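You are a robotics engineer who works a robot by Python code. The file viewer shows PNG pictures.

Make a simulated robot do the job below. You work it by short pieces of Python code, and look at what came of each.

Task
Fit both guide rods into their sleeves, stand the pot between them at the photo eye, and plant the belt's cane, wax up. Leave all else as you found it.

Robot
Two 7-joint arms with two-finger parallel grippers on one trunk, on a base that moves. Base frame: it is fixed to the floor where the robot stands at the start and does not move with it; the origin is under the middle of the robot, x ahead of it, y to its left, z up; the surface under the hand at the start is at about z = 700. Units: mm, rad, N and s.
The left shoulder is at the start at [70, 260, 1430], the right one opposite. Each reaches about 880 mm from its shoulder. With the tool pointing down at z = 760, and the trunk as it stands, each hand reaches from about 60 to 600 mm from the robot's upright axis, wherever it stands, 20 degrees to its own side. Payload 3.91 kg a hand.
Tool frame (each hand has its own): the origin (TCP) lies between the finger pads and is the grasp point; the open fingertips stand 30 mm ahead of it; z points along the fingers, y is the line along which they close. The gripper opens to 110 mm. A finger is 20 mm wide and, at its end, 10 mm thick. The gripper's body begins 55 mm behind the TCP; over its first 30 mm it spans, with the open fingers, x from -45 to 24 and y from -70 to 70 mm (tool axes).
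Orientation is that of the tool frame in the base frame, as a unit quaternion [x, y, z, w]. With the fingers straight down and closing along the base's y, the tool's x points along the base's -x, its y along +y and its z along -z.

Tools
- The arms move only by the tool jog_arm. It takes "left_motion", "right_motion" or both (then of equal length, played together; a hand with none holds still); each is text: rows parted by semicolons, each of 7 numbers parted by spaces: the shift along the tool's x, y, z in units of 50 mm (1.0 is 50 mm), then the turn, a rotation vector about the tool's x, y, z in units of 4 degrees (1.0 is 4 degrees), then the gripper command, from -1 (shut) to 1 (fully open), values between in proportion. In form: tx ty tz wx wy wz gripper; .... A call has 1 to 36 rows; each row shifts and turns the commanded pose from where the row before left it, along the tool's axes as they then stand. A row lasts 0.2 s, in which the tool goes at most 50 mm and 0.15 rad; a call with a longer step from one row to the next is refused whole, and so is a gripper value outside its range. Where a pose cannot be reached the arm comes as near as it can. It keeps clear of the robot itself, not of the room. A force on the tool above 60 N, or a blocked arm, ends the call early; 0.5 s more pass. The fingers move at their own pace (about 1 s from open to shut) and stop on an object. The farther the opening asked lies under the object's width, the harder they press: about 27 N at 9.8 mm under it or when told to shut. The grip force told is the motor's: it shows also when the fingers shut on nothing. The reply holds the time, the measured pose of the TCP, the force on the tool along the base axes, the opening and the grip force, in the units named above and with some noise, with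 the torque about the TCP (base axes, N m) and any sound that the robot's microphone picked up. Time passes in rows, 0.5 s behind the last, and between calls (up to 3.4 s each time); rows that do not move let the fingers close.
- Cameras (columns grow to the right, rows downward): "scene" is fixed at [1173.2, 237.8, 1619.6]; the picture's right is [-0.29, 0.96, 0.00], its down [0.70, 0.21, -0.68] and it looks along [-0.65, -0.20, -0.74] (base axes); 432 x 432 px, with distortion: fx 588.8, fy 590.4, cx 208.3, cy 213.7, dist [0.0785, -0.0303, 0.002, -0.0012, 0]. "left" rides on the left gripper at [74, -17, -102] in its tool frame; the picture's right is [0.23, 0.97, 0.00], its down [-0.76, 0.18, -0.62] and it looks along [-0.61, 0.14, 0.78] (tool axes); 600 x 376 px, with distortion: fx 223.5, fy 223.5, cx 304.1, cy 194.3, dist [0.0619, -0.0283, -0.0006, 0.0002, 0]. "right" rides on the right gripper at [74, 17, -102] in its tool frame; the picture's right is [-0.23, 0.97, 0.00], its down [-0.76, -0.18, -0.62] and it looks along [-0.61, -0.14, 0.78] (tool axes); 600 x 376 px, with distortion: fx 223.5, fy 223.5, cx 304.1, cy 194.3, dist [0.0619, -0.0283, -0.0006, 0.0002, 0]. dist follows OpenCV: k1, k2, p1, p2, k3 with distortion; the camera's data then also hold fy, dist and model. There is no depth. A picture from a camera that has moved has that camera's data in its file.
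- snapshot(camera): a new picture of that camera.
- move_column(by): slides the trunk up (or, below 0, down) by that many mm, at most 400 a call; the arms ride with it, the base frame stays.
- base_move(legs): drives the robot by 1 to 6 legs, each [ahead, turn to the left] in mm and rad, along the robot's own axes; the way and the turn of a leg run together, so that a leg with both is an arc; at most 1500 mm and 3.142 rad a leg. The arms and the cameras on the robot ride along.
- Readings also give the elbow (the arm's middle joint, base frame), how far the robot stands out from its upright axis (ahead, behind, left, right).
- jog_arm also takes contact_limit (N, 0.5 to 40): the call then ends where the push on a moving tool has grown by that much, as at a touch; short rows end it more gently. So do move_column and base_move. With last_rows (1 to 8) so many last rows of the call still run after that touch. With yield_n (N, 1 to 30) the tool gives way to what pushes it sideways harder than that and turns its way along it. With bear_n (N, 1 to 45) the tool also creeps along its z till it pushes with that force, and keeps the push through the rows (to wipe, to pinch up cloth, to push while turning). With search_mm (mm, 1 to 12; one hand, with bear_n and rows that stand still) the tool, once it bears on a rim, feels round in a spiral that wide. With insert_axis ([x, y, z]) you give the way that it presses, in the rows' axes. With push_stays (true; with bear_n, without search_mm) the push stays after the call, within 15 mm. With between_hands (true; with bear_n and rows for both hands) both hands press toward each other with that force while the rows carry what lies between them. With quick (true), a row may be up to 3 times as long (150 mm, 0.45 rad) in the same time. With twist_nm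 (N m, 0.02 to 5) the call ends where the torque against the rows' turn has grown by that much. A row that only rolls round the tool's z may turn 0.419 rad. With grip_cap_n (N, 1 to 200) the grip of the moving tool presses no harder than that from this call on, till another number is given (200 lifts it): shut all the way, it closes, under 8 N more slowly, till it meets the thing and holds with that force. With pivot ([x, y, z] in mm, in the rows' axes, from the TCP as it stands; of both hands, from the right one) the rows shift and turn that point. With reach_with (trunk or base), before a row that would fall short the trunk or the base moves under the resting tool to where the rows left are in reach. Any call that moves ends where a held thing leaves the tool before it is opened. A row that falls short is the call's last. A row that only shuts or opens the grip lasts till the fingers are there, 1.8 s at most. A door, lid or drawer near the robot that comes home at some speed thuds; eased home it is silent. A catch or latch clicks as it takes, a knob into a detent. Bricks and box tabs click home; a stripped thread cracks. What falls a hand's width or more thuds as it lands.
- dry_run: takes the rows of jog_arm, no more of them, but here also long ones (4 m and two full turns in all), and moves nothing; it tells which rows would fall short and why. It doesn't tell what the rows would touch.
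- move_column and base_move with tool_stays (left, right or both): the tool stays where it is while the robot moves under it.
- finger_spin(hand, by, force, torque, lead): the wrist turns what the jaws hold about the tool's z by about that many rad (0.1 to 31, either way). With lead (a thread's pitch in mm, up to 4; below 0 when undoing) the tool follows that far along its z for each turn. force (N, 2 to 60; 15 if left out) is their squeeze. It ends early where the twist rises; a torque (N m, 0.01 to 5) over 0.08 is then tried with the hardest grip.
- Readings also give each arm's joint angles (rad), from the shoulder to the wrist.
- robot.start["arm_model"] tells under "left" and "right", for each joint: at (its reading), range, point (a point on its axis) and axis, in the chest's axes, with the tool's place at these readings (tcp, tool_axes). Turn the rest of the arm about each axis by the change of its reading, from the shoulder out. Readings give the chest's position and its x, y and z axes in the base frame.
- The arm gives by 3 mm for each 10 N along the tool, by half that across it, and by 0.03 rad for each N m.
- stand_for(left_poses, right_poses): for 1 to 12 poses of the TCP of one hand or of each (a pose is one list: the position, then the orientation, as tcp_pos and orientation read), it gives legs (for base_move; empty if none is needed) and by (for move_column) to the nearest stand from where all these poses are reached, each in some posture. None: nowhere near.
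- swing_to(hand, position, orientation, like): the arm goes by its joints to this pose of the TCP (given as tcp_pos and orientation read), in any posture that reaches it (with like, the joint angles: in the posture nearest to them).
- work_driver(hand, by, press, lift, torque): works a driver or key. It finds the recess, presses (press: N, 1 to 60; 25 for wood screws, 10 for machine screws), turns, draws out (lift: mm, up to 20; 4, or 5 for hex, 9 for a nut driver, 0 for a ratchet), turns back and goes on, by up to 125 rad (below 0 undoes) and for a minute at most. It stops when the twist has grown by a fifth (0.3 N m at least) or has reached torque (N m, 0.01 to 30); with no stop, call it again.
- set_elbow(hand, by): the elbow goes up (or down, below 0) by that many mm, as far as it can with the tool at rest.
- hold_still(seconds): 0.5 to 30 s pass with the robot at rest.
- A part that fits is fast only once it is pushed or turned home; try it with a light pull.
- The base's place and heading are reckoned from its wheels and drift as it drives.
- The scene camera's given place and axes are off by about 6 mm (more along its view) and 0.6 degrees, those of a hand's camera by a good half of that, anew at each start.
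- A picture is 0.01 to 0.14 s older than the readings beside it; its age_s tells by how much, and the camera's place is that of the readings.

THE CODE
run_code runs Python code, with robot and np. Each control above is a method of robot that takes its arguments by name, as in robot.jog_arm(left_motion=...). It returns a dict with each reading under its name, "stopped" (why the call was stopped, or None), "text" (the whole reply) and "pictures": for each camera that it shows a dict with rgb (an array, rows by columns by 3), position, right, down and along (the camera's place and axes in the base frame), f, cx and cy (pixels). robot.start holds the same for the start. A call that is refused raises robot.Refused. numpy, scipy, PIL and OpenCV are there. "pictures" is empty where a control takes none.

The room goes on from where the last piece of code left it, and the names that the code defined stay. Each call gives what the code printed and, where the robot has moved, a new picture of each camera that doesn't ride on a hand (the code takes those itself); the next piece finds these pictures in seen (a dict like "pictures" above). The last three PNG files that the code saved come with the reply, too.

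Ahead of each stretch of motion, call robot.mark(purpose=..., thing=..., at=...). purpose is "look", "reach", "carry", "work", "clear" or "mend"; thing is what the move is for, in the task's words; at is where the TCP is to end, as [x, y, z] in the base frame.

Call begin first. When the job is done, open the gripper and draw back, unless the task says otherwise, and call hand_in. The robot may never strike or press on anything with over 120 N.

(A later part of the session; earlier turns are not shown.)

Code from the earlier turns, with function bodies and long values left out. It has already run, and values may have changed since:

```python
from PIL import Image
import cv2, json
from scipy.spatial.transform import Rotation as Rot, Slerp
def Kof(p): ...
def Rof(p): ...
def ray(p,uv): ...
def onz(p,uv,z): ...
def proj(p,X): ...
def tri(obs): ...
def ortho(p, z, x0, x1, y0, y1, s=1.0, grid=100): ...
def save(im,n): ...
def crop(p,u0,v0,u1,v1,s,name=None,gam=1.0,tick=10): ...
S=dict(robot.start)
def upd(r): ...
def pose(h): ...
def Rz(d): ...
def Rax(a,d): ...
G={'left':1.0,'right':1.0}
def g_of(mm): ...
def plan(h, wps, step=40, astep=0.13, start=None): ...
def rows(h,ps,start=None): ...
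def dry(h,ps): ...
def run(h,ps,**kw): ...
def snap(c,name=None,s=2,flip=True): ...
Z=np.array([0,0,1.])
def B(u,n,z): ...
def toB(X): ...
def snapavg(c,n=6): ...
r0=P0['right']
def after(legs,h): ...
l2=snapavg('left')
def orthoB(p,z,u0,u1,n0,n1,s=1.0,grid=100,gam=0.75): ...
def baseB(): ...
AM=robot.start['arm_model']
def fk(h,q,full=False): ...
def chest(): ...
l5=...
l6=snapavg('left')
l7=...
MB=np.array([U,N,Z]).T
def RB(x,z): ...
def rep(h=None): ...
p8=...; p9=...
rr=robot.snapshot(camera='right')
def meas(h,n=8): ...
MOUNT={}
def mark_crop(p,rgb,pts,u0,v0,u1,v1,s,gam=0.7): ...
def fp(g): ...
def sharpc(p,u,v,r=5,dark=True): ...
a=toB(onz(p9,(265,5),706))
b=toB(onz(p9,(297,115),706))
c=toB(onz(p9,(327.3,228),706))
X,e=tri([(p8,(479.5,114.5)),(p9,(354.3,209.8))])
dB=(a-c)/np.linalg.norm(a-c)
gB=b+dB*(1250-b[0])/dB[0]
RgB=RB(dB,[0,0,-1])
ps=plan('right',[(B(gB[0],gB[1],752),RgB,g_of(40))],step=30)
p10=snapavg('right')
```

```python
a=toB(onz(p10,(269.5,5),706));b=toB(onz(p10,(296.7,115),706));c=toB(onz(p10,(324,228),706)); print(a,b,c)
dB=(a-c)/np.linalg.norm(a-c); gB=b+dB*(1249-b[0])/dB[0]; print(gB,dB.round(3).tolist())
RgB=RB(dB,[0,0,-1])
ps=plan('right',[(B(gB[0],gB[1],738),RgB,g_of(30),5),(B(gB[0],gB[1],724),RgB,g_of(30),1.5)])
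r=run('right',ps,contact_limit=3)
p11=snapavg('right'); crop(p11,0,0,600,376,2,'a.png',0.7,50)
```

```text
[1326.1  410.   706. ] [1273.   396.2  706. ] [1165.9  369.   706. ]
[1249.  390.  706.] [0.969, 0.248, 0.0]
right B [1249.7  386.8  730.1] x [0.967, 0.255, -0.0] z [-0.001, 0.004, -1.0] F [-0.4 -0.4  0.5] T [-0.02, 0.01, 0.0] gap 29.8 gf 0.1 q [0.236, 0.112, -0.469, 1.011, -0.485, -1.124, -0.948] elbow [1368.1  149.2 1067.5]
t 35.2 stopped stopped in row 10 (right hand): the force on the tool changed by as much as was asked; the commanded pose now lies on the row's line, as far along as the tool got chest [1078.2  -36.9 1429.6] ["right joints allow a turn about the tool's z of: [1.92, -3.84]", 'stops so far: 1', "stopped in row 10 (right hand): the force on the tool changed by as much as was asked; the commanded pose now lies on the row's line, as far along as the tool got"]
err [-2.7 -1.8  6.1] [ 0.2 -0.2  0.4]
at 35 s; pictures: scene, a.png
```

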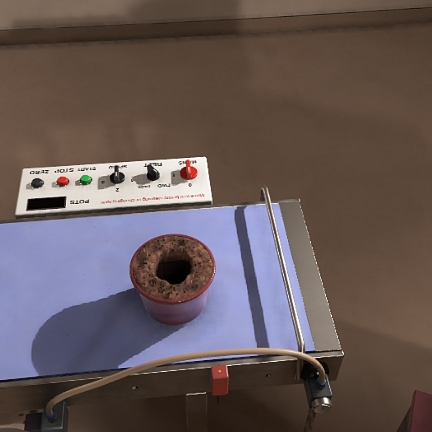

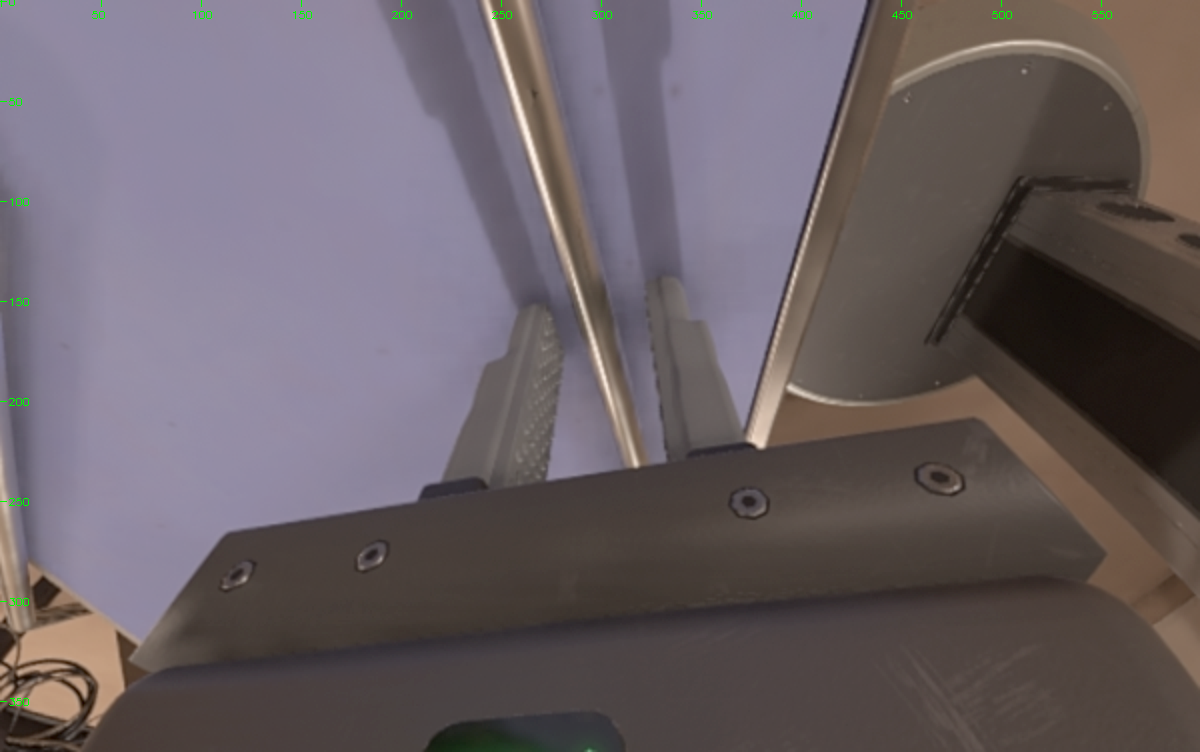

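```python
CMD={h:pose(h) for h in ['left','right']}
_plan,_rows=plan,rows
def plan(h,wps,step=40,astep=0.13,start=None): return _plan(h,wps,step,astep,start or CMD[h])
def rows(h,ps,start=None): return _rows(h,ps,start or CMD[h])
def run(h,ps,**kw):
    r=upd(robot.jog_arm(**{h+'_motion':rows(h,ps)},**kw)); G[h]=ps[-1][2]; rep(h)
    CMD[h]=pose(h) if r['stopped'] or 'short' in r['text'] else (ps[-1][0],ps[-1][1])
    print('errB',toB(pose(h)[0]-ps[-1][0]),toB(np.degrees((pose(h)[1]*ps[-1][1].inv()).as_rotvec()))); return r
def hold(ps,n): return ps+[ps[-1]]*n
p,R=CMD['right']
robot.mark(purpose='reach',thing='long guide rod',at=p.tolist())
ps=[(p+B(-0.6,2.5,0.4),R,g_of(30)),(p+B(-0.6,2.5,0.4),R,-1)]
r=run('right',hold(ps,1))
p12=snapavg('right'); crop(p12,0,0,600,376,2,'a.png',0.7,50)
if 7<S['right_finger_gap']<14:
    p,R=CMD['right']
    robot.mark(purpose='carry',thing='long guide rod',at=(p+B(0,0,20)).tolist())
    r=run('right',hold(plan('right',[(p+B(0,0,20),R,-1,7)]),4))
    p13=snapavg('right'); crop(p13,0,0,600,376,2,'b.png',0.7,50)
```

```text
right B [1249.8  389.3  731.8] x [0.967, 0.255, -0.0] z [-0.001, 0.004, -1.0] F [-0.5 -1.1  1.9] T [-0.04, -0.05, 0.0] gap 11.3 gf 27.0 q [0.241, 0.11, -0.466, 1.005, -0.489, -1.126, -0.949] elbow [1366.4  149.8 1073.2]
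t 36.1 stopped None chest [1078.3  -36.9 1429.6] ["right joints allow a turn about the tool's z of: [1.92, -3.84]", 'stops so far: 1']
errB [ 0.7 -0.1  1.3] [0. 0. 0.]
right B [1249.3  390.2  749.1] x [0.967, 0.255, 0.001] z [0.0, 0.003, -1.0] F [ 0.2 -0.4 -2.7] T [0.02, -0.09, 0.0] gap 11.2 gf 26.8 q [0.218, 0.112, -0.422, 1.098, -0.543, -1.203, -0.923] elbow [1366.3  144.7 1066.1]
t 37.6 stopped None chest [1078.4  -36.4 1429.6] ["right joints allow a turn about the tool's z of: [2.094, -4.014]", 'stops so far: 1']
errB [ 0.2  0.9 -1.4] [-0.1 -0.1 -0. ]
at 38 s; pictures: scene, a.png, b.png
```

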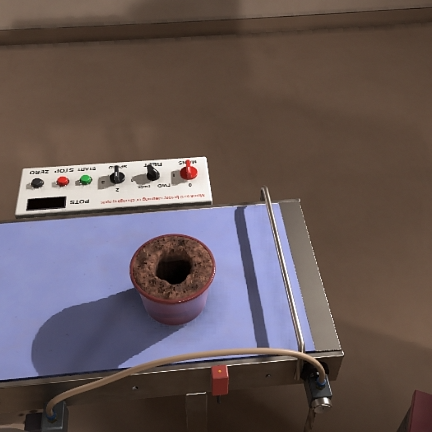

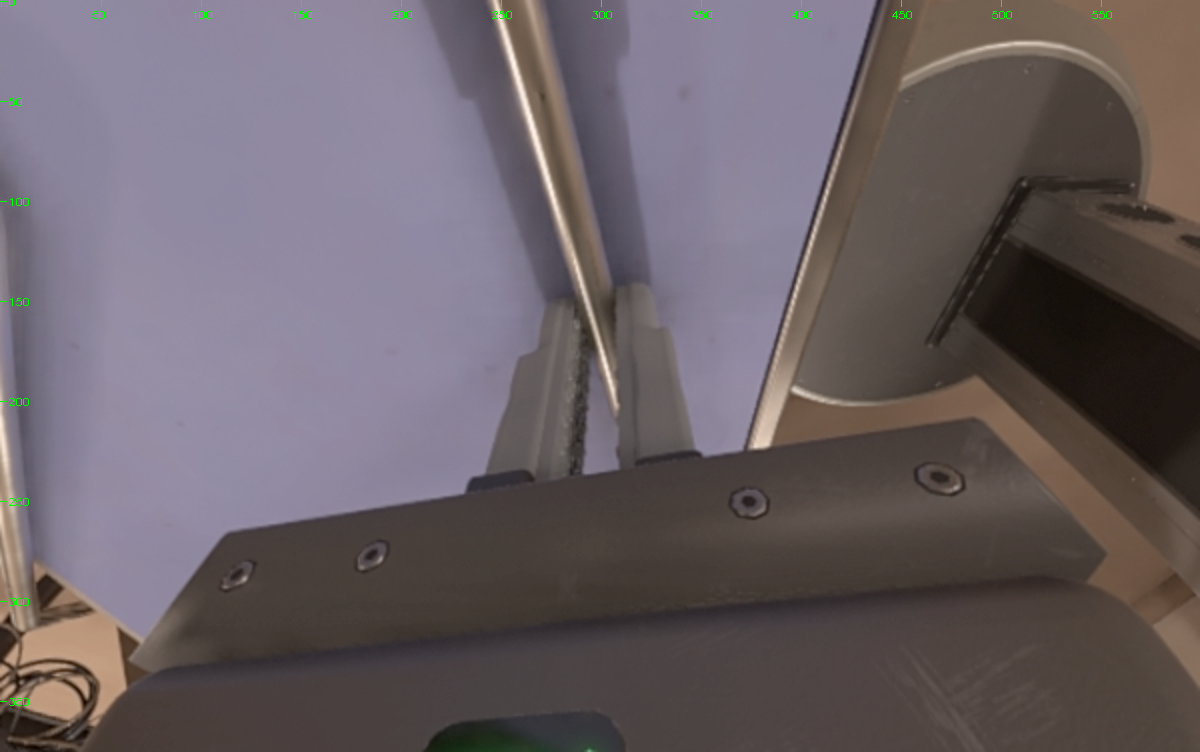

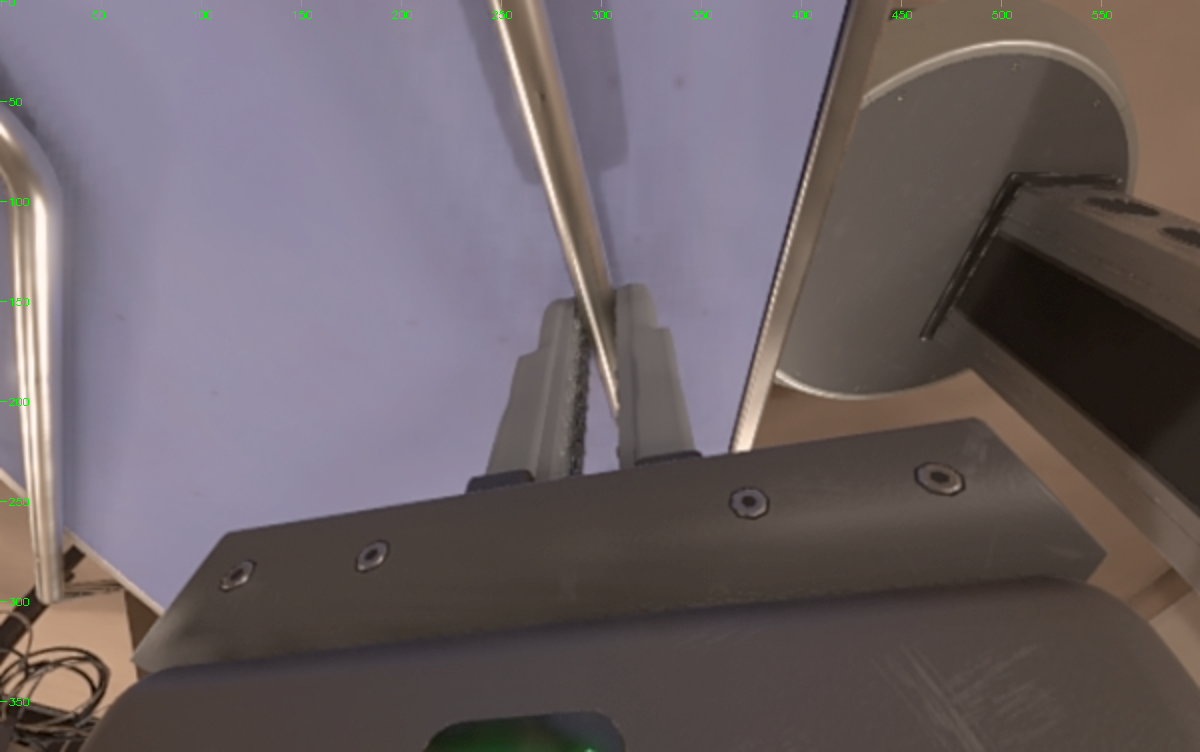

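```python
RODS={'B':dict(L=449,T=200,a=-17.4,leg=108),'A':dict(L=329,T=150,a=24,leg=108)}
def rodpts(k,ds=8):
    m=RODS[k];a=np.radians(m['a'])
    V=np.array([[0,0,-m['leg']],[0,0,-20],[20,0,0],[m['L'],0,0],[m['L']+m['T']*np.cos(a),m['T']*np.sin(a),0]])
    return np.vstack([np.linspace(V[i],V[i+1],max(2,int(np.linalg.norm(V[i+1]-V[i])/ds))) for i in range(4)])
def comp(a,b): return (a[0]+a[1].apply(b[0]),a[1]*b[1])
def inv(a): return (-a[1].inv().apply(a[0]),a[1].inv())
def app(a,X): return a[0]+a[1].apply(X)
def RM(x,z):
    x=np.array(x,float);z=np.array(z,float);z/=np.linalg.norm(z);x-=z*(x@z);x/=np.linalg.norm(x); return Rot.from_matrix(np.array([x,np.cross(z,x),z]).T)
# rod in right tool frame
p,R=pose('right')
e3=R.inv().apply(MB@np.array([0.25,-0.968,0])); print(e3)
TB_r=(np.array([243,0,25.]),RM([-1,0,0],[0,1,0]))
def boxes(g):
    w=(g+1)*27.5
    return [((-12,w,-55),(12,w+20,30)),((-12,-w-20,-55),(12,-w,30)),((-45,-78,-85),(24,78,-55)),((-45,-70,-135),(35,70,-85)),((-50,-50,-240),(50,50,-135)),((30,-45,-150),(105,45,-90))]
def boxd(X,T,g,skipf=False):
    Y=app(inv(T),X); d=1e9
    for lo,hi in boxes(g)[2 if skipf else 0:]:
        d=min(d,np.linalg.norm(np.maximum(np.maximum(np.array(lo)-Y,Y-np.array(hi)),0),axis=1).min())
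    return d
def handpts(T,g):
    o=[]
    for lo,hi in boxes(g):
        o.append(np.stack(np.meshgrid(*[np.linspace(lo[i],hi[i],max(2,int((hi[i]-lo[i])/12))) for i in range(3)]),-1).reshape(-1,3))
    return app(T,np.vstack(o))
def ik(h,T,q0,ch=None,it=200):
    c,C=ch or chest(); pt=C.T@(T[0]-c); Rt=C.T@T[1].as_matrix(); q=np.array(q0,float); lim=np.array(AM[h]['range'])
    for i in range(it):
        t,R,pts,ax=fk(h,q,True)
        e=np.r_[(pt-t)/300,Rot.from_matrix(Rt@R.T).as_rotvec()]
        if np.linalg.norm(e)<1e-4: break
        J=np.vstack([np.cross(ax,t-pts).T/300,ax.T])
        dq=J.T@np.linalg.solve(J@J.T+0.002*np.eye(6),e); dq*=min(1,0.2/np.abs(dq).max())
        q=np.clip(q+dq,lim[:,0],lim[:,1])
    return q,np.linalg.norm(e),toB(C@pts[3]+c)
def spl(h,wps,ns,start=None):
    # piecewise path with given row counts
    p,R=start or CMD[h]; out=[]
    for w,n in zip(wps,ns):
        rv=(R.inv()*w[1]).as_rotvec()
        for i in range(1,n+1): out.append((p+(w[0]-p)*i/n,R*Rot.from_rotvec(rv*i/n),w[2]))
        p,R=w[0],w[1]
    return out
def steps(h,ps):
    a=[CMD[h]]+ps
    return max(np.linalg.norm(a[i+1][0]-a[i][0]) for i in range(len(ps))),max((a[i][1].inv()*a[i+1][1]).magnitude() for i in range(len(ps)))
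def left_in_rod(s,tilt,depth=5):
    # tool pose in the rod frame; tilt: lean of the fingers away from the robot when fitted
    t=np.radians(tilt); z=np.array([0,-np.sin(t),-np.cos(t)])
    return (np.array([s,0,0.])-z*depth,RM([1,0,0],z))
beta=18; yaw=-5
d=np.array([np.cos(np.radians(yaw)),np.sin(np.radians(yaw)),0]); f=np.array([-d[1],d[0],0])
Th=(B(1200,490,870),RB(d,-f*np.sin(np.radians(beta))-Z*np.cos(np.radians(beta))))
Trod=comp(Th,TB_r); Tl=comp(Trod,left_in_rod(243+42,18)); print(toB(Tl[0]),(MB.T@Tl[1].as_matrix()).round(2).tolist(),toB(app(Trod,[0,0,-108])))
Tpre=(app(Tl,[0,0,-70]),Tl[1])
print(np.degrees((CMD['left'][1].inv()*Tl[1]).magnitude()))
pl=spl('left',[(*Tpre,g_of(45))],[17])
pr=spl('right',[(B(1215,480,790),RB([1,0.05,0],[0,0,-1]),-1),(*Th,-1)],[8,9])
print(steps('left',pl),steps('right',pr))
print([round(boxd(app(comp(b[:2],TB_r),rodpts('B')),a[:2],0.5)) for a,b in zip(pl,pr)])
print([round(boxd(handpts(b[:2],-0.8),a[:2],-0.2)) for a,b in zip(pl,pr)],boxd(handpts(Th,-0.5),Tl,-0.2))
pl2=pl+spl('left',[(*Tl,g_of(45))],[3],Tpre); pr2=hold(pr,3)
print(robot.dry_run(left_motion=rows('left',pl2),right_motion=rows('right',pr2))['text'])
for h,pp in (('left',pl2),('right',pr2)):
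    q=S[h+'_joint angles']
    for a in pp: q,e,el=ik(h,a,q)
    print(h,q.round(2).tolist(),e,el)
```

```text
[-0.  1. -0.]
[1157.1  481.   846.2] [[-1.0, -0.0, 0.09], [0.09, 0.0, 1.0], [-0.0, 1.0, -0.0]] [1450.4  563.4  812.8]
122.8095600594037
(np.float64(17.996466088374014), 0.126084186821313) (np.float64(13.078056950058523), 0.038066142243233576)
[217, 187, 159, 133, 110, 91, 76, 63, 49, 37, 29, 25, 27, 31, 39, 50, 61]
[213, 187, 157, 124, 102, 83, 63, 53, 43, 33, 33, 33, 31, 34, 39, 39, 30] 17.999999999999773
left hand would fall short: row 14, 15, 16, 17, 18, 19, 20 (row 14: the arm would meet the robot's body; short by 4.0 mm and 0.017 rad; the last pose is in reach with the trunk moved by -150.0 mm; with reach_with the robot looks for a place from which the rows are in reach)
left [0.53, -0.37, -2.57, 0.28, 0.03, -1.33, 1.07] 0.5746663837807552 [ 982.1  160.6 1111.4]
right [0.59, -0.15, -0.01, 0.77, -0.52, -1.69, -0.85] 1.4387252210975977e-05 [1280.9  267.5 1136.9]
at 38 s; pictures: scene
```

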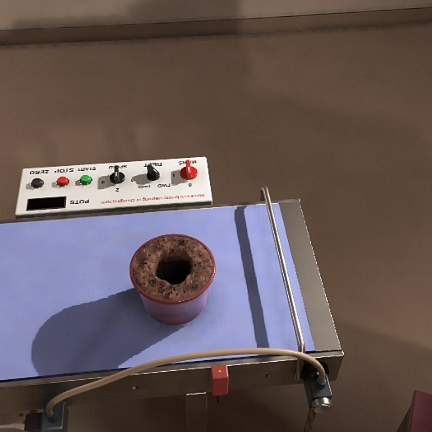

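```python
def handplan(u,n,z,beta,yaw,tilt,k='B',Tr=None,s=285,pre=70):
    d=np.array([np.cos(np.radians(yaw)),np.sin(np.radians(yaw)),0]); f=np.array([-d[1],d[0],0])
    Th=(B(u,n,z),RB(d,-f*np.sin(np.radians(beta))-Z*np.cos(np.radians(beta))))
    Trod=comp(Th,Tr or TB_r); Tl=comp(Trod,left_in_rod(s,tilt)); Tpre=(app(Tl,[0,0,-pre]),Tl[1])
    return Th,Tl,Tpre
for cfg in [(1130,490,900,15,-5,15),(1100,490,900,15,-10,15),(1150,490,930,15,-15,15),(1130,490,930,18,-10,18),(1100,490,880,18,-10,18)]:
    Th,Tl,Tpre=handplan(*cfg)
    pl=spl('left',[(*Tpre,g_of(45))],[16]); pl=hold(pl,2)
    pr=spl('right',[(B(1200,480,790),RB([1,0.0,0],[0,0,-1]),-1),(*Th,-1)],[9,9])
    print(cfg,steps('left',pl),toB(Tl[0]))
    print([round(boxd(app(comp(b[:2],TB_r),rodpts('B')),a[:2],-0.1)) for a,b in zip(pl,pr)])
    print([round(boxd(handpts(b[:2],-0.8),a[:2],-0.2)) for a,b in zip(pl,pr)])
    pl2=pl+spl('left',[(*Tl,g_of(45))],[3],Tpre); pr2=hold(pr,3)
    print(robot.dry_run(left_motion=rows('left',pl2),right_motion=rows('right',pr2))['text'])
    for h,pp in (('left',pl2),('right',pr2)):
        q=S[h+'_joint angles']
        for a in pp: q,e,el=ik(h,a,q)
        print(h,q.round(2).tolist(),round(e,3),el)
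```

```text
(1130, 490, 900, 15, -5, 15) (np.float64(14.822904072872419), 0.13396444849764505) [1087.2  482.2  875.9]
[220, 192, 166, 143, 122, 104, 91, 83, 81, 68, 56, 46, 39, 37, 40, 44, 46, 51]
[215, 191, 163, 132, 112, 95, 78, 69, 60, 49, 41, 40, 38, 41, 29, 24, 34, 30]
left hand would fall short: row 15, 16, 19, 20, 21 (row 15: joint 3 at its end (1 is at the shoulder); short by 5.0 mm and 0.035 rad; the last pose is in reach with the trunk moved by -100.0 mm; with reach_with the robot looks for a place from which the rows are in reach)
left [0.81, -0.37, -2.57, 0.75, -0.35, -1.54, 1.49] 0.344 [ 971.9  266.3 1171.7]
right [0.58, -0.25, -0.1, 0.86, -0.45, -1.73, -0.79] 0.0 [1241.7  258.9 1140.5]
(1100, 490, 900, 15, -10, 15) (np.float64(12.790558670548329), 0.13723278858373336) [1056.6  486.   875.9]
[220, 193, 167, 143, 121, 102, 88, 78, 74, 67, 56, 47, 41, 39, 42, 45, 47, 51]
[218, 196, 170, 143, 126, 112, 98, 91, 84, 71, 60, 58, 53, 50, 39, 27, 38, 30]
left hand would fall short: row 21 (row 21: the arm would meet the robot's body; short by 18.0 mm and 0.0 rad; another posture of the arm reaches the last pose; with reach_with the robot looks for a place from which the rows are in reach)
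left [0.88, -0.35, -2.57, 0.88, -0.5, -1.57, 1.73] 0.459 [ 964.3  285.8 1186. ]
right [0.6, -0.29, -0.14, 0.8, -0.37, -1.68, -0.73] 0.0 [1227.1  262.7 1148.9]
(1150, 490, 930, 15, -15, 15) (np.float64(14.62368986985782), 0.14057813834223226) [1106.5  489.8  905.9]
[222, 196, 172, 150, 132, 117, 106, 99, 98, 82, 67, 56, 47, 42, 42, 43, 45, 51]
[215, 191, 163, 135, 116, 99, 83, 73, 65, 53, 44, 45, 45, 48, 27, 18, 32, 30]
left hand would fall short: row 21 (row 21: the arm would meet the robot's body; short by 6.0 mm and 0.0 rad; another posture of the arm reaches the last pose; with reach_with the robot looks for a place from which the rows are in reach)
left [0.97, -0.4, -2.57, 0.96, -0.51, -1.55, 1.72] 0.464 [ 982.4  299.8 1213.9]
right [0.52, -0.26, -0.01, 1.06, -0.42, -1.87, -0.73] 0.0 [1239.8  241.7 1128.5]
(1130, 490, 930, 18, -10, 18) (np.float64(14.035662359498732), 0.1372327885837332) [1086.4  484.8  906.2]
[221, 195, 171, 149, 130, 114, 103, 97, 96, 83, 68, 56, 48, 42, 42, 45, 46, 51]
[216, 192, 165, 137, 117, 101, 85, 76, 68, 57, 47, 47, 46, 49, 30, 20, 34, 30]
every row is in reach
left [0.93, -0.38, -2.57, 0.95, -0.66, -1.61, 1.79] 0.343 [ 975.9  295.  1203.4]
right [0.58, -0.29, -0.01, 0.94, -0.43, -1.86, -0.76] 0.0 [1231.2  257.7 1143.3]
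(1100, 490, 880, 18, -10, 18) (np.float64(13.200345403300055), 0.1372327885837332) [1056.4  484.8  856.2]
[219, 191, 164, 139, 116, 96, 80, 69, 64, 58, 48, 41, 38, 38, 42, 46, 48, 51]
[218, 196, 170, 142, 126, 112, 98, 91, 85, 72, 63, 61, 55, 53, 41, 33, 39, 30]
left hand would fall short: row 19, 20, 21 (row 19: the arm would meet the robot's body; short by 22.0 mm and 0.0 rad; the last pose is in reach with the trunk moved by -50.0 mm; with reach_with the robot looks for a place from which the rows are in reach)
left [0.81, -0.34, -2.57, 0.77, -0.28, -1.51, 1.56] 0.513 [ 960.   270.4 1168.5]
right [0.68, -0.29, -0.12, 0.58, -0.34, -1.58, -0.76] 0.0 [1227.9  284.2 1167.7]
at 38 s; pictures: scene
```

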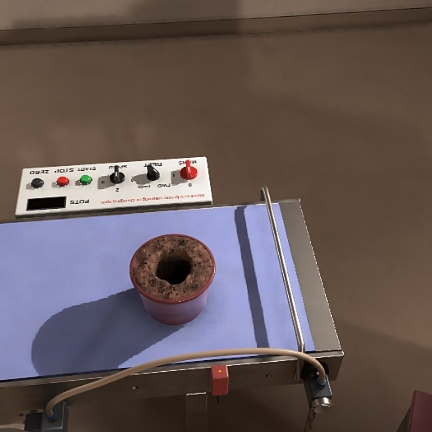

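```python
from scipy.optimize import least_squares
def ik(h,T,q0,ch=None,w=0.02,qn=None):
    c,C=ch or chest(); pt=C.T@(T[0]-c); Rt=C.T@T[1].as_matrix(); lim=np.array(AM[h]['range']); q0=np.clip(np.array(q0,float),lim[:,0]+1e-3,lim[:,1]-1e-3)
    qn=q0 if qn is None else np.array(qn)
    def f(q):
        t,R=fk(h,q); return np.r_[(pt-t)/100,cv2.Rodrigues(Rt@R.T)[0].ravel(),w*(q-qn)]
    s=least_squares(f,q0,bounds=(lim[:,0],lim[:,1]),max_nfev=60)
    return s.x,np.linalg.norm(s.fun[:6]),toB(C@fk(h,s.x,True)[2][3]+c)
def fkw(h,q,ch=None):
    c,C=ch or chest(); t,R=fk(h,q); return (C@t+c,Rot.from_matrix(C@R))
for cfg in [(1130,490,930,18,-10,18),(1100,490,950,15,-10,15),(1080,470,940,15,-15,15)]:
    Th,Tl,Tpre=handplan(*cfg)
    for seed in ([-0.2,0.1,-0.6,1.3,0.5,0.4,1.5],[-0.2,0.1,0.6,1.3,-0.5,0.4,1.5],[-0.2,0.1,-0.6,1.3,0.5,0.4,-1.5]):
        q,e,el=ik('left',Tl,seed); print(cfg,q.round(2).tolist(),round(e,3),el)
```

```text
(1130, 490, 930, 18, -10, 18) [0.29, -0.12, -1.36, 0.7, 1.12, 0.06, -0.85] 0.001 [ 895.5  145.1 1075. ]
(1130, 490, 930, 18, -10, 18) [0.09, -0.18, -0.75, 0.93, 0.65, 0.4, -1.36] 0.001 [ 905.8   91.1 1064.7]
(1130, 490, 930, 18, -10, 18) [0.05, -0.21, -0.59, 0.97, 0.48, 0.46, -1.51] 0.0 [ 915.3   77.4 1065.2]
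(1100, 490, 950, 15, -10, 15) [0.26, 0.02, -1.31, 0.99, 1.07, 0.02, -0.99] 0.001 [ 841.7  139.  1065.6]
(1100, 490, 950, 15, -10, 15) [0.03, -0.1, -0.68, 1.15, 0.55, 0.32, -1.45] 0.001 [ 875.9   69.  1056. ]
(1100, 490, 950, 15, -10, 15) [0.01, -0.12, -0.61, 1.16, 0.47, 0.34, -1.51] 0.0 [ 882.8   62.2 1056.6]
(1080, 470, 940, 15, -15, 15) [0.24, 0.12, -1.33, 1.08, 1.01, 0.06, -0.97] 0.001 [ 802.8  130.5 1062.9]
(1080, 470, 940, 15, -15, 15) [-0.01, -0.01, -0.68, 1.21, 0.44, 0.33, -1.43] 0.001 [ 841.    54.5 1051.3]
(1080, 470, 940, 15, -15, 15) [-0.02, -0.02, -0.64, 1.22, 0.4, 0.34, -1.46] 0.0 [ 844.9   50.9 1051.3]
at 38 s; pictures: none, as the robot has not moved
```

```python
cfg=(1110,480,935,15,-12,15)
Th,Tl,Tpre=handplan(*cfg,pre=75)
qL,e,el=ik('left',Tpre,[0.0,-0.05,-0.7,1.15,0.55,0.32,-1.45]); print(qL.round(2).tolist(),e,el)
q0=np.array(S['left_joint angles'])
path=[fkw('left',q0+(qL-q0)*t) for t in np.linspace(0,1,11)]
for T in path: print(toB(T[0]),round(boxd(app(comp(CMD['right'],TB_r),rodpts('B')),T,1)),round(boxd(handpts(CMD['right'],-0.8),T,1)),round(handpts(T,1)[:,2].min()))
Rmid=RB([1,-0.05,0],[0,-0.1,-1])
pr=spl('right',[(B(1190,475,790),Rmid,-1),(Th[0]+B(10,15,-40),Th[1],-1),(*Th,-1)],[6,6,3])
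print(steps('right',pr))
print([round(boxd(app(comp(b[:2],TB_r),rodpts('B')),Tpre,1)) for b in pr])
print([round(boxd(handpts(b[:2],-0.8),Tpre,1)) for b in pr])
r=dry('right',pr)
```

```text
[-0.13, -0.03, -0.75, 1.27, 0.58, 0.38, -1.46] 4.6979183358729715e-05 [ 850.5    6.2 1052.4]
[879.7 525.9 930.3] 248 244 900
[891.5 534.3 904.1] 231 231 870
[904.5 539.7 883.4] 193 218 842
[918.8 541.3 868.6] 161 194 819
[934.7 538.7 859.4] 137 170 802
[952.1 531.1 855.8] 121 151 790
[971.  518.  857.6] 104 139 784
[990.8 499.  864.5] 90 132 786
[1011.2  473.7  875.9] 81 129 795
[1031.5  442.1  891.6] 82 127 812
[1051.   404.1  910.9] 90 119 833
(np.float64(21.29488723196776), 0.054081028991351185)
[89, 90, 90, 84, 81, 84, 73, 65, 61, 62, 65, 68, 67, 69, 74]
[112, 107, 100, 90, 81, 70, 61, 48, 38, 23, 16, 12, 7, 9, 21]
every row is in reach
at 38 s; pictures: scene
```

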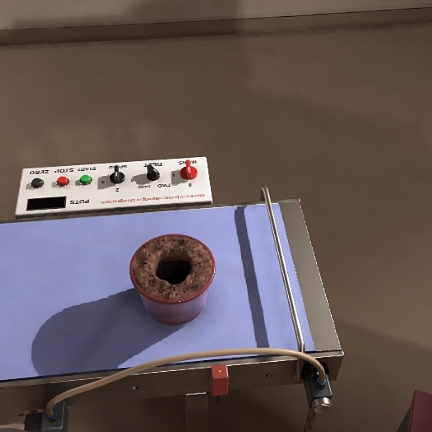

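```python
def run2(pl,pr,**kw):
    r=upd(robot.jog_arm(left_motion=rows('left',pl),right_motion=rows('right',pr),**kw)); rep()
    for h,ps in (('left',pl),('right',pr)):
        G[h]=ps[-1][2]
        CMD[h]=pose(h) if r['stopped'] or 'short' in r['text'] else (ps[-1][0],ps[-1][1])
        print('errB',toB(pose(h)[0]-ps[-1][0]),toB(np.degrees((pose(h)[1]*ps[-1][1].inv()).as_rotvec())))
    return r
def swing(h,T,q):
    r=upd(robot.swing_to(hand=h,position=T[0].tolist(),orientation=T[1].as_quat().tolist(),like=[float(v) for v in q])); rep(h)
    CMD[h]=pose(h) if r['stopped'] else (T[0],T[1]); print('errB',toB(pose(h)[0]-T[0])); return r
_snapavg=snapavg
def snapavg(c,n=6):
    p=_snapavg(c,n); p['T']={h:pose(h) for h in ['left','right']}; p['gap']={h:S[h+'_finger_gap'] for h in ['left','right']}; p['cam']=c; return p
robot.mark(purpose='reach',thing='long guide rod',at=Tl[0].tolist())
r=swing('left',Tpre,qL)
l14=snapavg('left'); crop(l14,0,0,600,376,2,'c.png',0.7,50)
if not r['stopped']:
    robot.mark(purpose='carry',thing='long guide rod',at=Th[0].tolist())
    run2([(*Tpre,g_of(45))]*len(pr),pr)
    l15=snapavg('left'); crop(l15,0,0,600,376,2,'a.png',0.7,50)
    p15=snapavg('right'); crop(p15,0,0,600,376,2,'b.png',0.7,50)
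```

```text
left B [1050.7  404.4  910.6] x [-0.978, 0.208, -0.002] z [0.208, 0.978, -0.0] F [-0.3 -0.4 -0.3] T [0.01, 0.04, 0.01] gap 110.2 gf 0.1 q [-0.133, -0.03, -0.756, 1.269, 0.585, 0.379, -1.459] elbow [ 852.5    4.5 1053.1]
t 40.8 stopped None chest [1078.4  -36.3 1429.6] ['stops so far: 1']
errB [-0.3  0.2 -0.3]
left B [1051.8  404.3  910.4] x [-0.978, 0.208, -0.004] z [0.208, 0.978, 0.002] F [-0.2 -0.3  0.2] T [-0.01, 0.04, 0.01] gap 45.2 gf 0.1 q [-0.133, -0.03, -0.756, 1.272, 0.585, 0.377, -1.459] elbow [ 852.5    4.5 1053.1]
right B [1110.4  482.2  934.5] x [0.978, -0.208, -0.0] z [-0.055, -0.256, -0.965] F [-0.3  0.  -2.6] T [-0.03, -0.06, -0.02] gap 11.2 gf 26.8 q [0.784, -0.239, -0.012, 0.541, -1.363, -1.628, 0.206] elbow [1250.3  311.7 1189.6]
t 44.9 stopped None chest [1077.9  -36.5 1429.7] ["left joints allow a turn about the tool's z of: [2.094, -1.222]", "right joints allow a turn about the tool's z of: [0.524, -3.491]", 'stops so far: 1']
errB [ 0.8  0.2 -0.5] [ 0.  -0.3 -0. ]
errB [ 0.4  2.2 -0.5] [-0.2  0.1 -0. ]
at 45 s; pictures: scene, c.png, a.png, b.png
```

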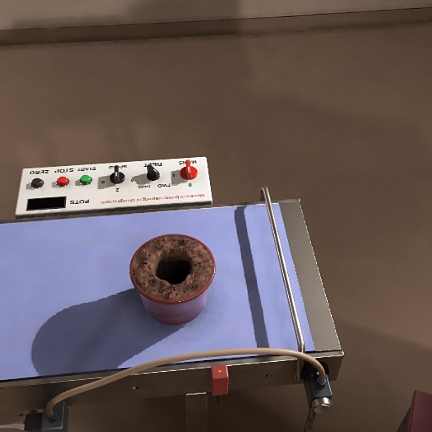

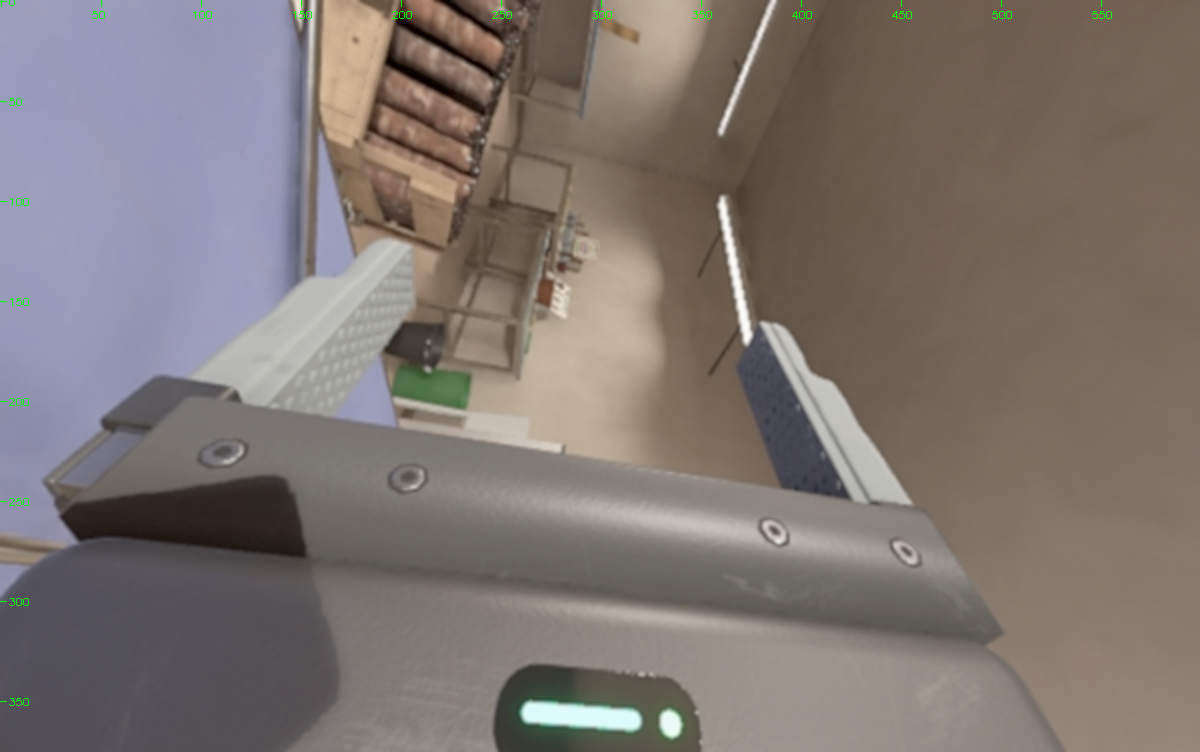

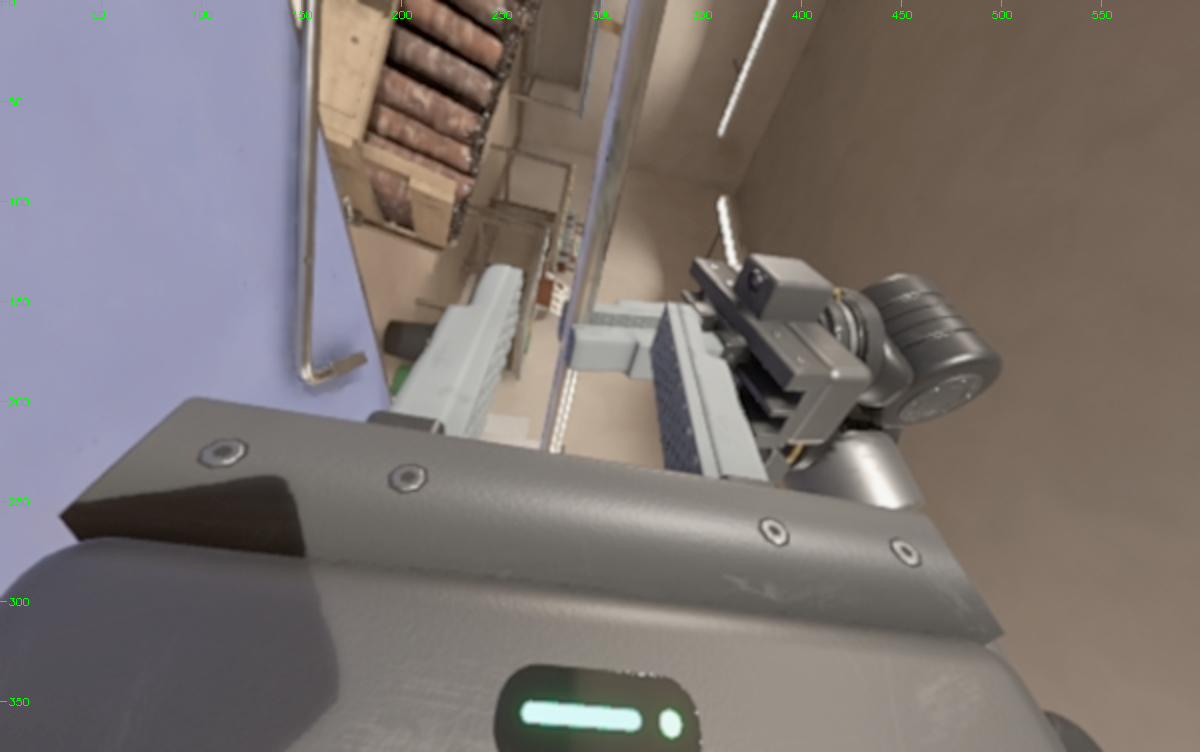

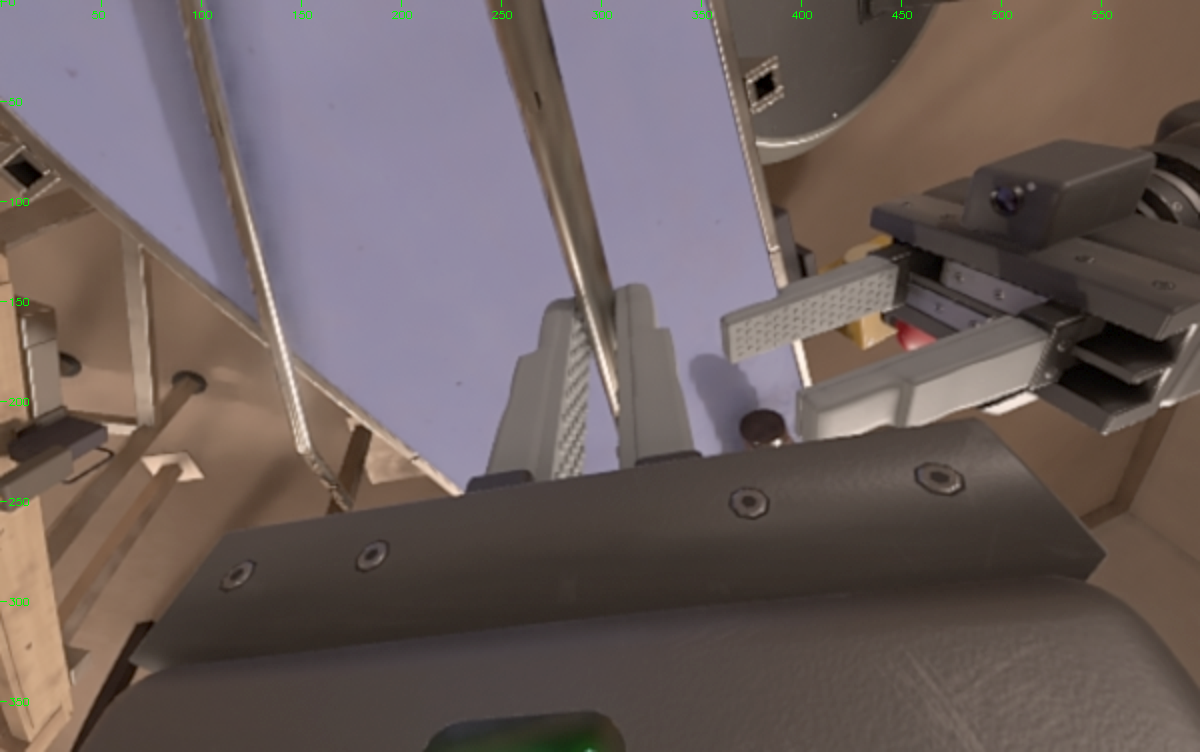

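```python
def sheet(items,name,r=14,s=10,gam=0.7,cols=4):
    ims=[]
    for it in items:
        lab,p,uv=it[:3]
        u,v=int(round(uv[0])),int(round(uv[1]))
        pad=np.pad(p['rgb'],((60,60),(60,60),(0,0)),mode='edge')
        im=np.array(Image.fromarray(pad[v-r+60:v+r+61,u-r+60:u+r+61]).resize(((2*r+1)*s,)*2,Image.BICUBIC))
        im=(255*(im/255.)**gam).astype(np.uint8)
        for a in range(u-r,u+r+1):
            if a%5==0: c=int((a-u+r+.5)*s); cv2.line(im,(c,0),(c,5),(0,255,0),1); cv2.putText(im,str(a),(c-10,16),0,0.33,(0,255,0),1)
        for a in range(v-r,v+r+1):
            if a%5==0: c=int((a-v+r+.5)*s); cv2.line(im,(0,c),(5,c),(0,255,0),1); cv2.putText(im,str(a),(6,c+4),0,0.33,(0,255,0),1)
        for w in ([uv] if len(it)<4 else it[3]): cv2.circle(im,(int((w[0]-u+r+.5)*s),int((w[1]-v+r+.5)*s)),2,(255,0,0),-1)
        cv2.putText(im,lab,(35,im.shape[0]-6),0,0.5,(255,255,0),1); ims.append(np.pad(im,((2,2),(2,2),(0,0))))
    while len(ims)%cols: ims.append(ims[0]*0)
    save(np.vstack([np.hstack(ims[i:i+cols]) for i in range(0,len(ims),cols)]),name)
sheet([('p8 near',p8,(479.5,114.5)),('p9 near',p9,(354.5,209.8)),('p15 near',p15,(382,42.3)),('p15 far',p15,(12,86.5)),
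('l7 far',l7,(57.5,145)),('l15 far',l15,(175,106)),('l6 far',l6,(227,181.5)),('p15 Lpad',p15,(364,169)),
('p15 Lpad2',p15,(400,207)),('l15 Rpad',l15,(286,172)),('R s1',p15,(118.3,287.2)),('R s2',p15,(186,277.3)),('R s3',p15,(374.3,251)),('R s4',p15,(469.3,239.2)),
('L s1',l15,(111.3,226)),('L s2',l15,(203.3,238.7))],'a.png',15,10)
sheet([('L s3',l15,(386.8,265.3)),('L s4',l15,(452.8,275.5)),('L110-',l14,(205.5,137),[(205.3,122.5),(206.5,151.5)]),('L110+',l14,(374,172),[(379.5,161),(368.3,183.5)]),
('L45-',l15,(261,147),[(261,134),(260,160)]),('L45+',l15,(329,163),[(333,151.5),(325.5,175)]),('R110-',r0,(221,174),[(214.3,163.3),(227.5,186)]),('R110+',r0,(390,140),[(390,125.5),(390,155)]),
('R60-',p9,(255,168),[(250.3,155.8),(260.8,180)]),('R40-',p10,(270,165),[(265.5,152.8),(274.5,177.5)]),('R40+',p10,(332,150),[(331,138.3),(333,165)]),('R60+',p8,(349,148),[(347,134.8),(349.5,162)])],'b.png',18,9)
def specks(p,box,thr=3.0):
    g=p['rgb'].astype(np.float32); gr=g.mean(2)
    m=((g[...,2]>g[...,0]+8)&(g[...,2]>90)).astype(np.uint8); m=cv2.morphologyEx(m,cv2.MORPH_CLOSE,np.ones((5,5))); m=cv2.erode(m,np.ones((11,11)))
    d=cv2.GaussianBlur(gr,(0,0),3)-cv2.GaussianBlur(gr,(0,0),1.1)
    mx=(d==cv2.dilate(d,np.ones((9,9))))&(d>thr)&(m>0); o=[]
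    for v,u in zip(*np.nonzero(mx)):
        if 7<u<592 and 7<v<368:
            try: uv=sharpc(p,u,v,4)
            except Exception: continue
            o.append((uv,toB(onz(p,uv,700))[:2].round(0).tolist(),round(float(d[v,u]),1)))
    return o
for n in ['l7','l15','p8','p9','p10','p11','p13','p15']:
    print(n,[(x[1],x[2]) for x in specks(globals()[n],None,1.8)])
X,e=tri([(l6,(314,226)),(l5,(461,200)),(p15,(30,218))]); print('clamp',toB(X),e)
```

```text
l7 [([992.0, 481.0], 2.1), ([972.0, 478.0], 4.5), ([576.0, 385.0], 2.3), ([1203.0, 546.0], 3.4), ([687.0, 425.0], 1.9), ([567.0, 404.0], 2.0), ([917.0, 488.0], 2.6), ([881.0, 483.0], 3.2), ([989.0, 535.0], 9.3), ([1136.0, 588.0], 3.4), ([492.0, 455.0], 1.8), ([623.0, 490.0], 2.1), ([1268.0, 641.0], 6.4), ([751.0, 530.0], 4.9), ([742.0, 541.0], 1.8), ([709.0, 550.0], 3.0), ([882.0, 593.0], 2.3), ([642.0, 547.0], 3.4), ([997.0, 644.0], 2.5), ([682.0, 580.0], 4.9), ([625.0, 583.0], 3.8), ([403.0, 549.0], 13.9), ([395.0, 543.0], 14.4), ([426.0, 561.0], 12.7), ([431.0, 569.0], 11.4), ([682.0, 614.0], 4.3), ([439.0, 576.0], 12.8), ([642.0, 612.0], 2.6), ([441.0, 582.0], 12.3), ([448.0, 599.0], 11.7), ([452.0, 609.0], 12.8), ([458.0, 619.0], 12.3), ([454.0, 641.0], 11.5), ([313.0, 609.0], 13.6), ([329.0, 614.0], 14.3), ([343.0, 624.0], 13.6), ([355.0, 630.0], 12.4)]
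l15 [([1121.0, 582.0], 3.3), ([1247.0, 633.0], 3.4), ([1185.0, 542.0], 2.2), ([1182.0, 423.0], 3.5), ([1179.0, 417.0], 2.8)]
p8 [([1506.0, 518.0], 2.9), ([1504.0, 530.0], 3.4), ([1316.0, 370.0], 5.0), ([1317.0, 397.0], 2.5), ([1503.0, 547.0], 3.9), ([1499.0, 547.0], 2.8), ([1378.0, 448.0], 2.2), ([1481.0, 540.0], 2.6), ([1246.0, 351.0], 2.5), ([1450.0, 597.0], 2.2), ([1232.0, 428.0], 2.6), ([1238.0, 461.0], 1.9), ([1385.0, 635.0], 4.7), ([987.0, 346.0], 3.0), ([1201.0, 551.0], 1.9), ([980.0, 349.0], 2.3), ([510.0, 344.0], 4.8), ([337.0, 343.0], 2.2)]
p9 [([1310.0, 397.0], 3.9), ([1314.0, 372.0], 6.5), ([1264.0, 651.0], 7.4), ([1245.0, 608.0], 4.9), ([1245.0, 353.0], 2.5), ([1234.0, 575.0], 3.1), ([1236.0, 464.0], 3.1), ([1231.0, 671.0], 2.0), ([1229.0, 430.0], 3.5), ([1212.0, 630.0], 4.9), ([1198.0, 554.0], 2.8), ([1195.0, 428.0], 2.8), ([1130.0, 596.0], 2.4), ([1007.0, 609.0], 6.4)]
p10 [([1319.0, 434.0], 3.4), ([1319.0, 436.0], 3.8), ([1316.0, 435.0], 4.0), ([1313.0, 392.0], 4.1), ([1308.0, 431.0], 4.1), ([1308.0, 433.0], 3.7), ([1303.0, 432.0], 3.4), ([1300.0, 429.0], 3.5), ([1295.0, 428.0], 3.9), ([1297.0, 430.0], 3.7), ([1294.0, 428.0], 4.6), ([1294.0, 428.0], 5.2), ([1269.0, 388.0], 2.7), ([1234.0, 573.0], 4.2), ([1235.0, 465.0], 3.4), ([1198.0, 556.0], 3.7), ([1130.0, 599.0], 2.3)]
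p11 [([1314.0, 391.0], 3.1), ([1315.0, 372.0], 5.7), ([1234.0, 573.0], 4.0), ([1236.0, 465.0], 3.4), ([1198.0, 556.0], 3.8), ([1130.0, 598.0], 2.5)]
p13 [([1327.0, 396.0], 3.5), ([1324.0, 395.0], 3.5), ([1315.0, 373.0], 6.9), ([1305.0, 393.0], 3.8), ([1303.0, 393.0], 4.1), ([1271.0, 382.0], 2.9), ([1245.0, 354.0], 2.9), ([1235.0, 573.0], 4.1), ([1237.0, 465.0], 3.2), ([1231.0, 432.0], 3.7), ([1199.0, 556.0], 3.5), ([1131.0, 599.0], 2.5)]
p15 [([1258.0, 600.0], 3.8), ([1238.0, 579.0], 3.8), ([1252.0, 603.0], 3.9), ([1267.0, 650.0], 8.4), ([1247.0, 608.0], 3.7), ([1240.0, 612.0], 4.1), ([1235.0, 615.0], 4.1), ([1201.0, 553.0], 3.6), ([1230.0, 618.0], 3.7), ([1235.0, 670.0], 2.5), ([1214.0, 628.0], 4.3), ([1021.0, 360.0], 3.4), ([1045.0, 403.0], 3.0), ([1190.0, 672.0], 2.2), ([1133.0, 596.0], 3.2), ([1010.0, 610.0], 7.9)]
clamp [1110.4  967.9  586.1] [7.8, 1.9, 8.1]
at 45 s; pictures: a.png, b.png
```

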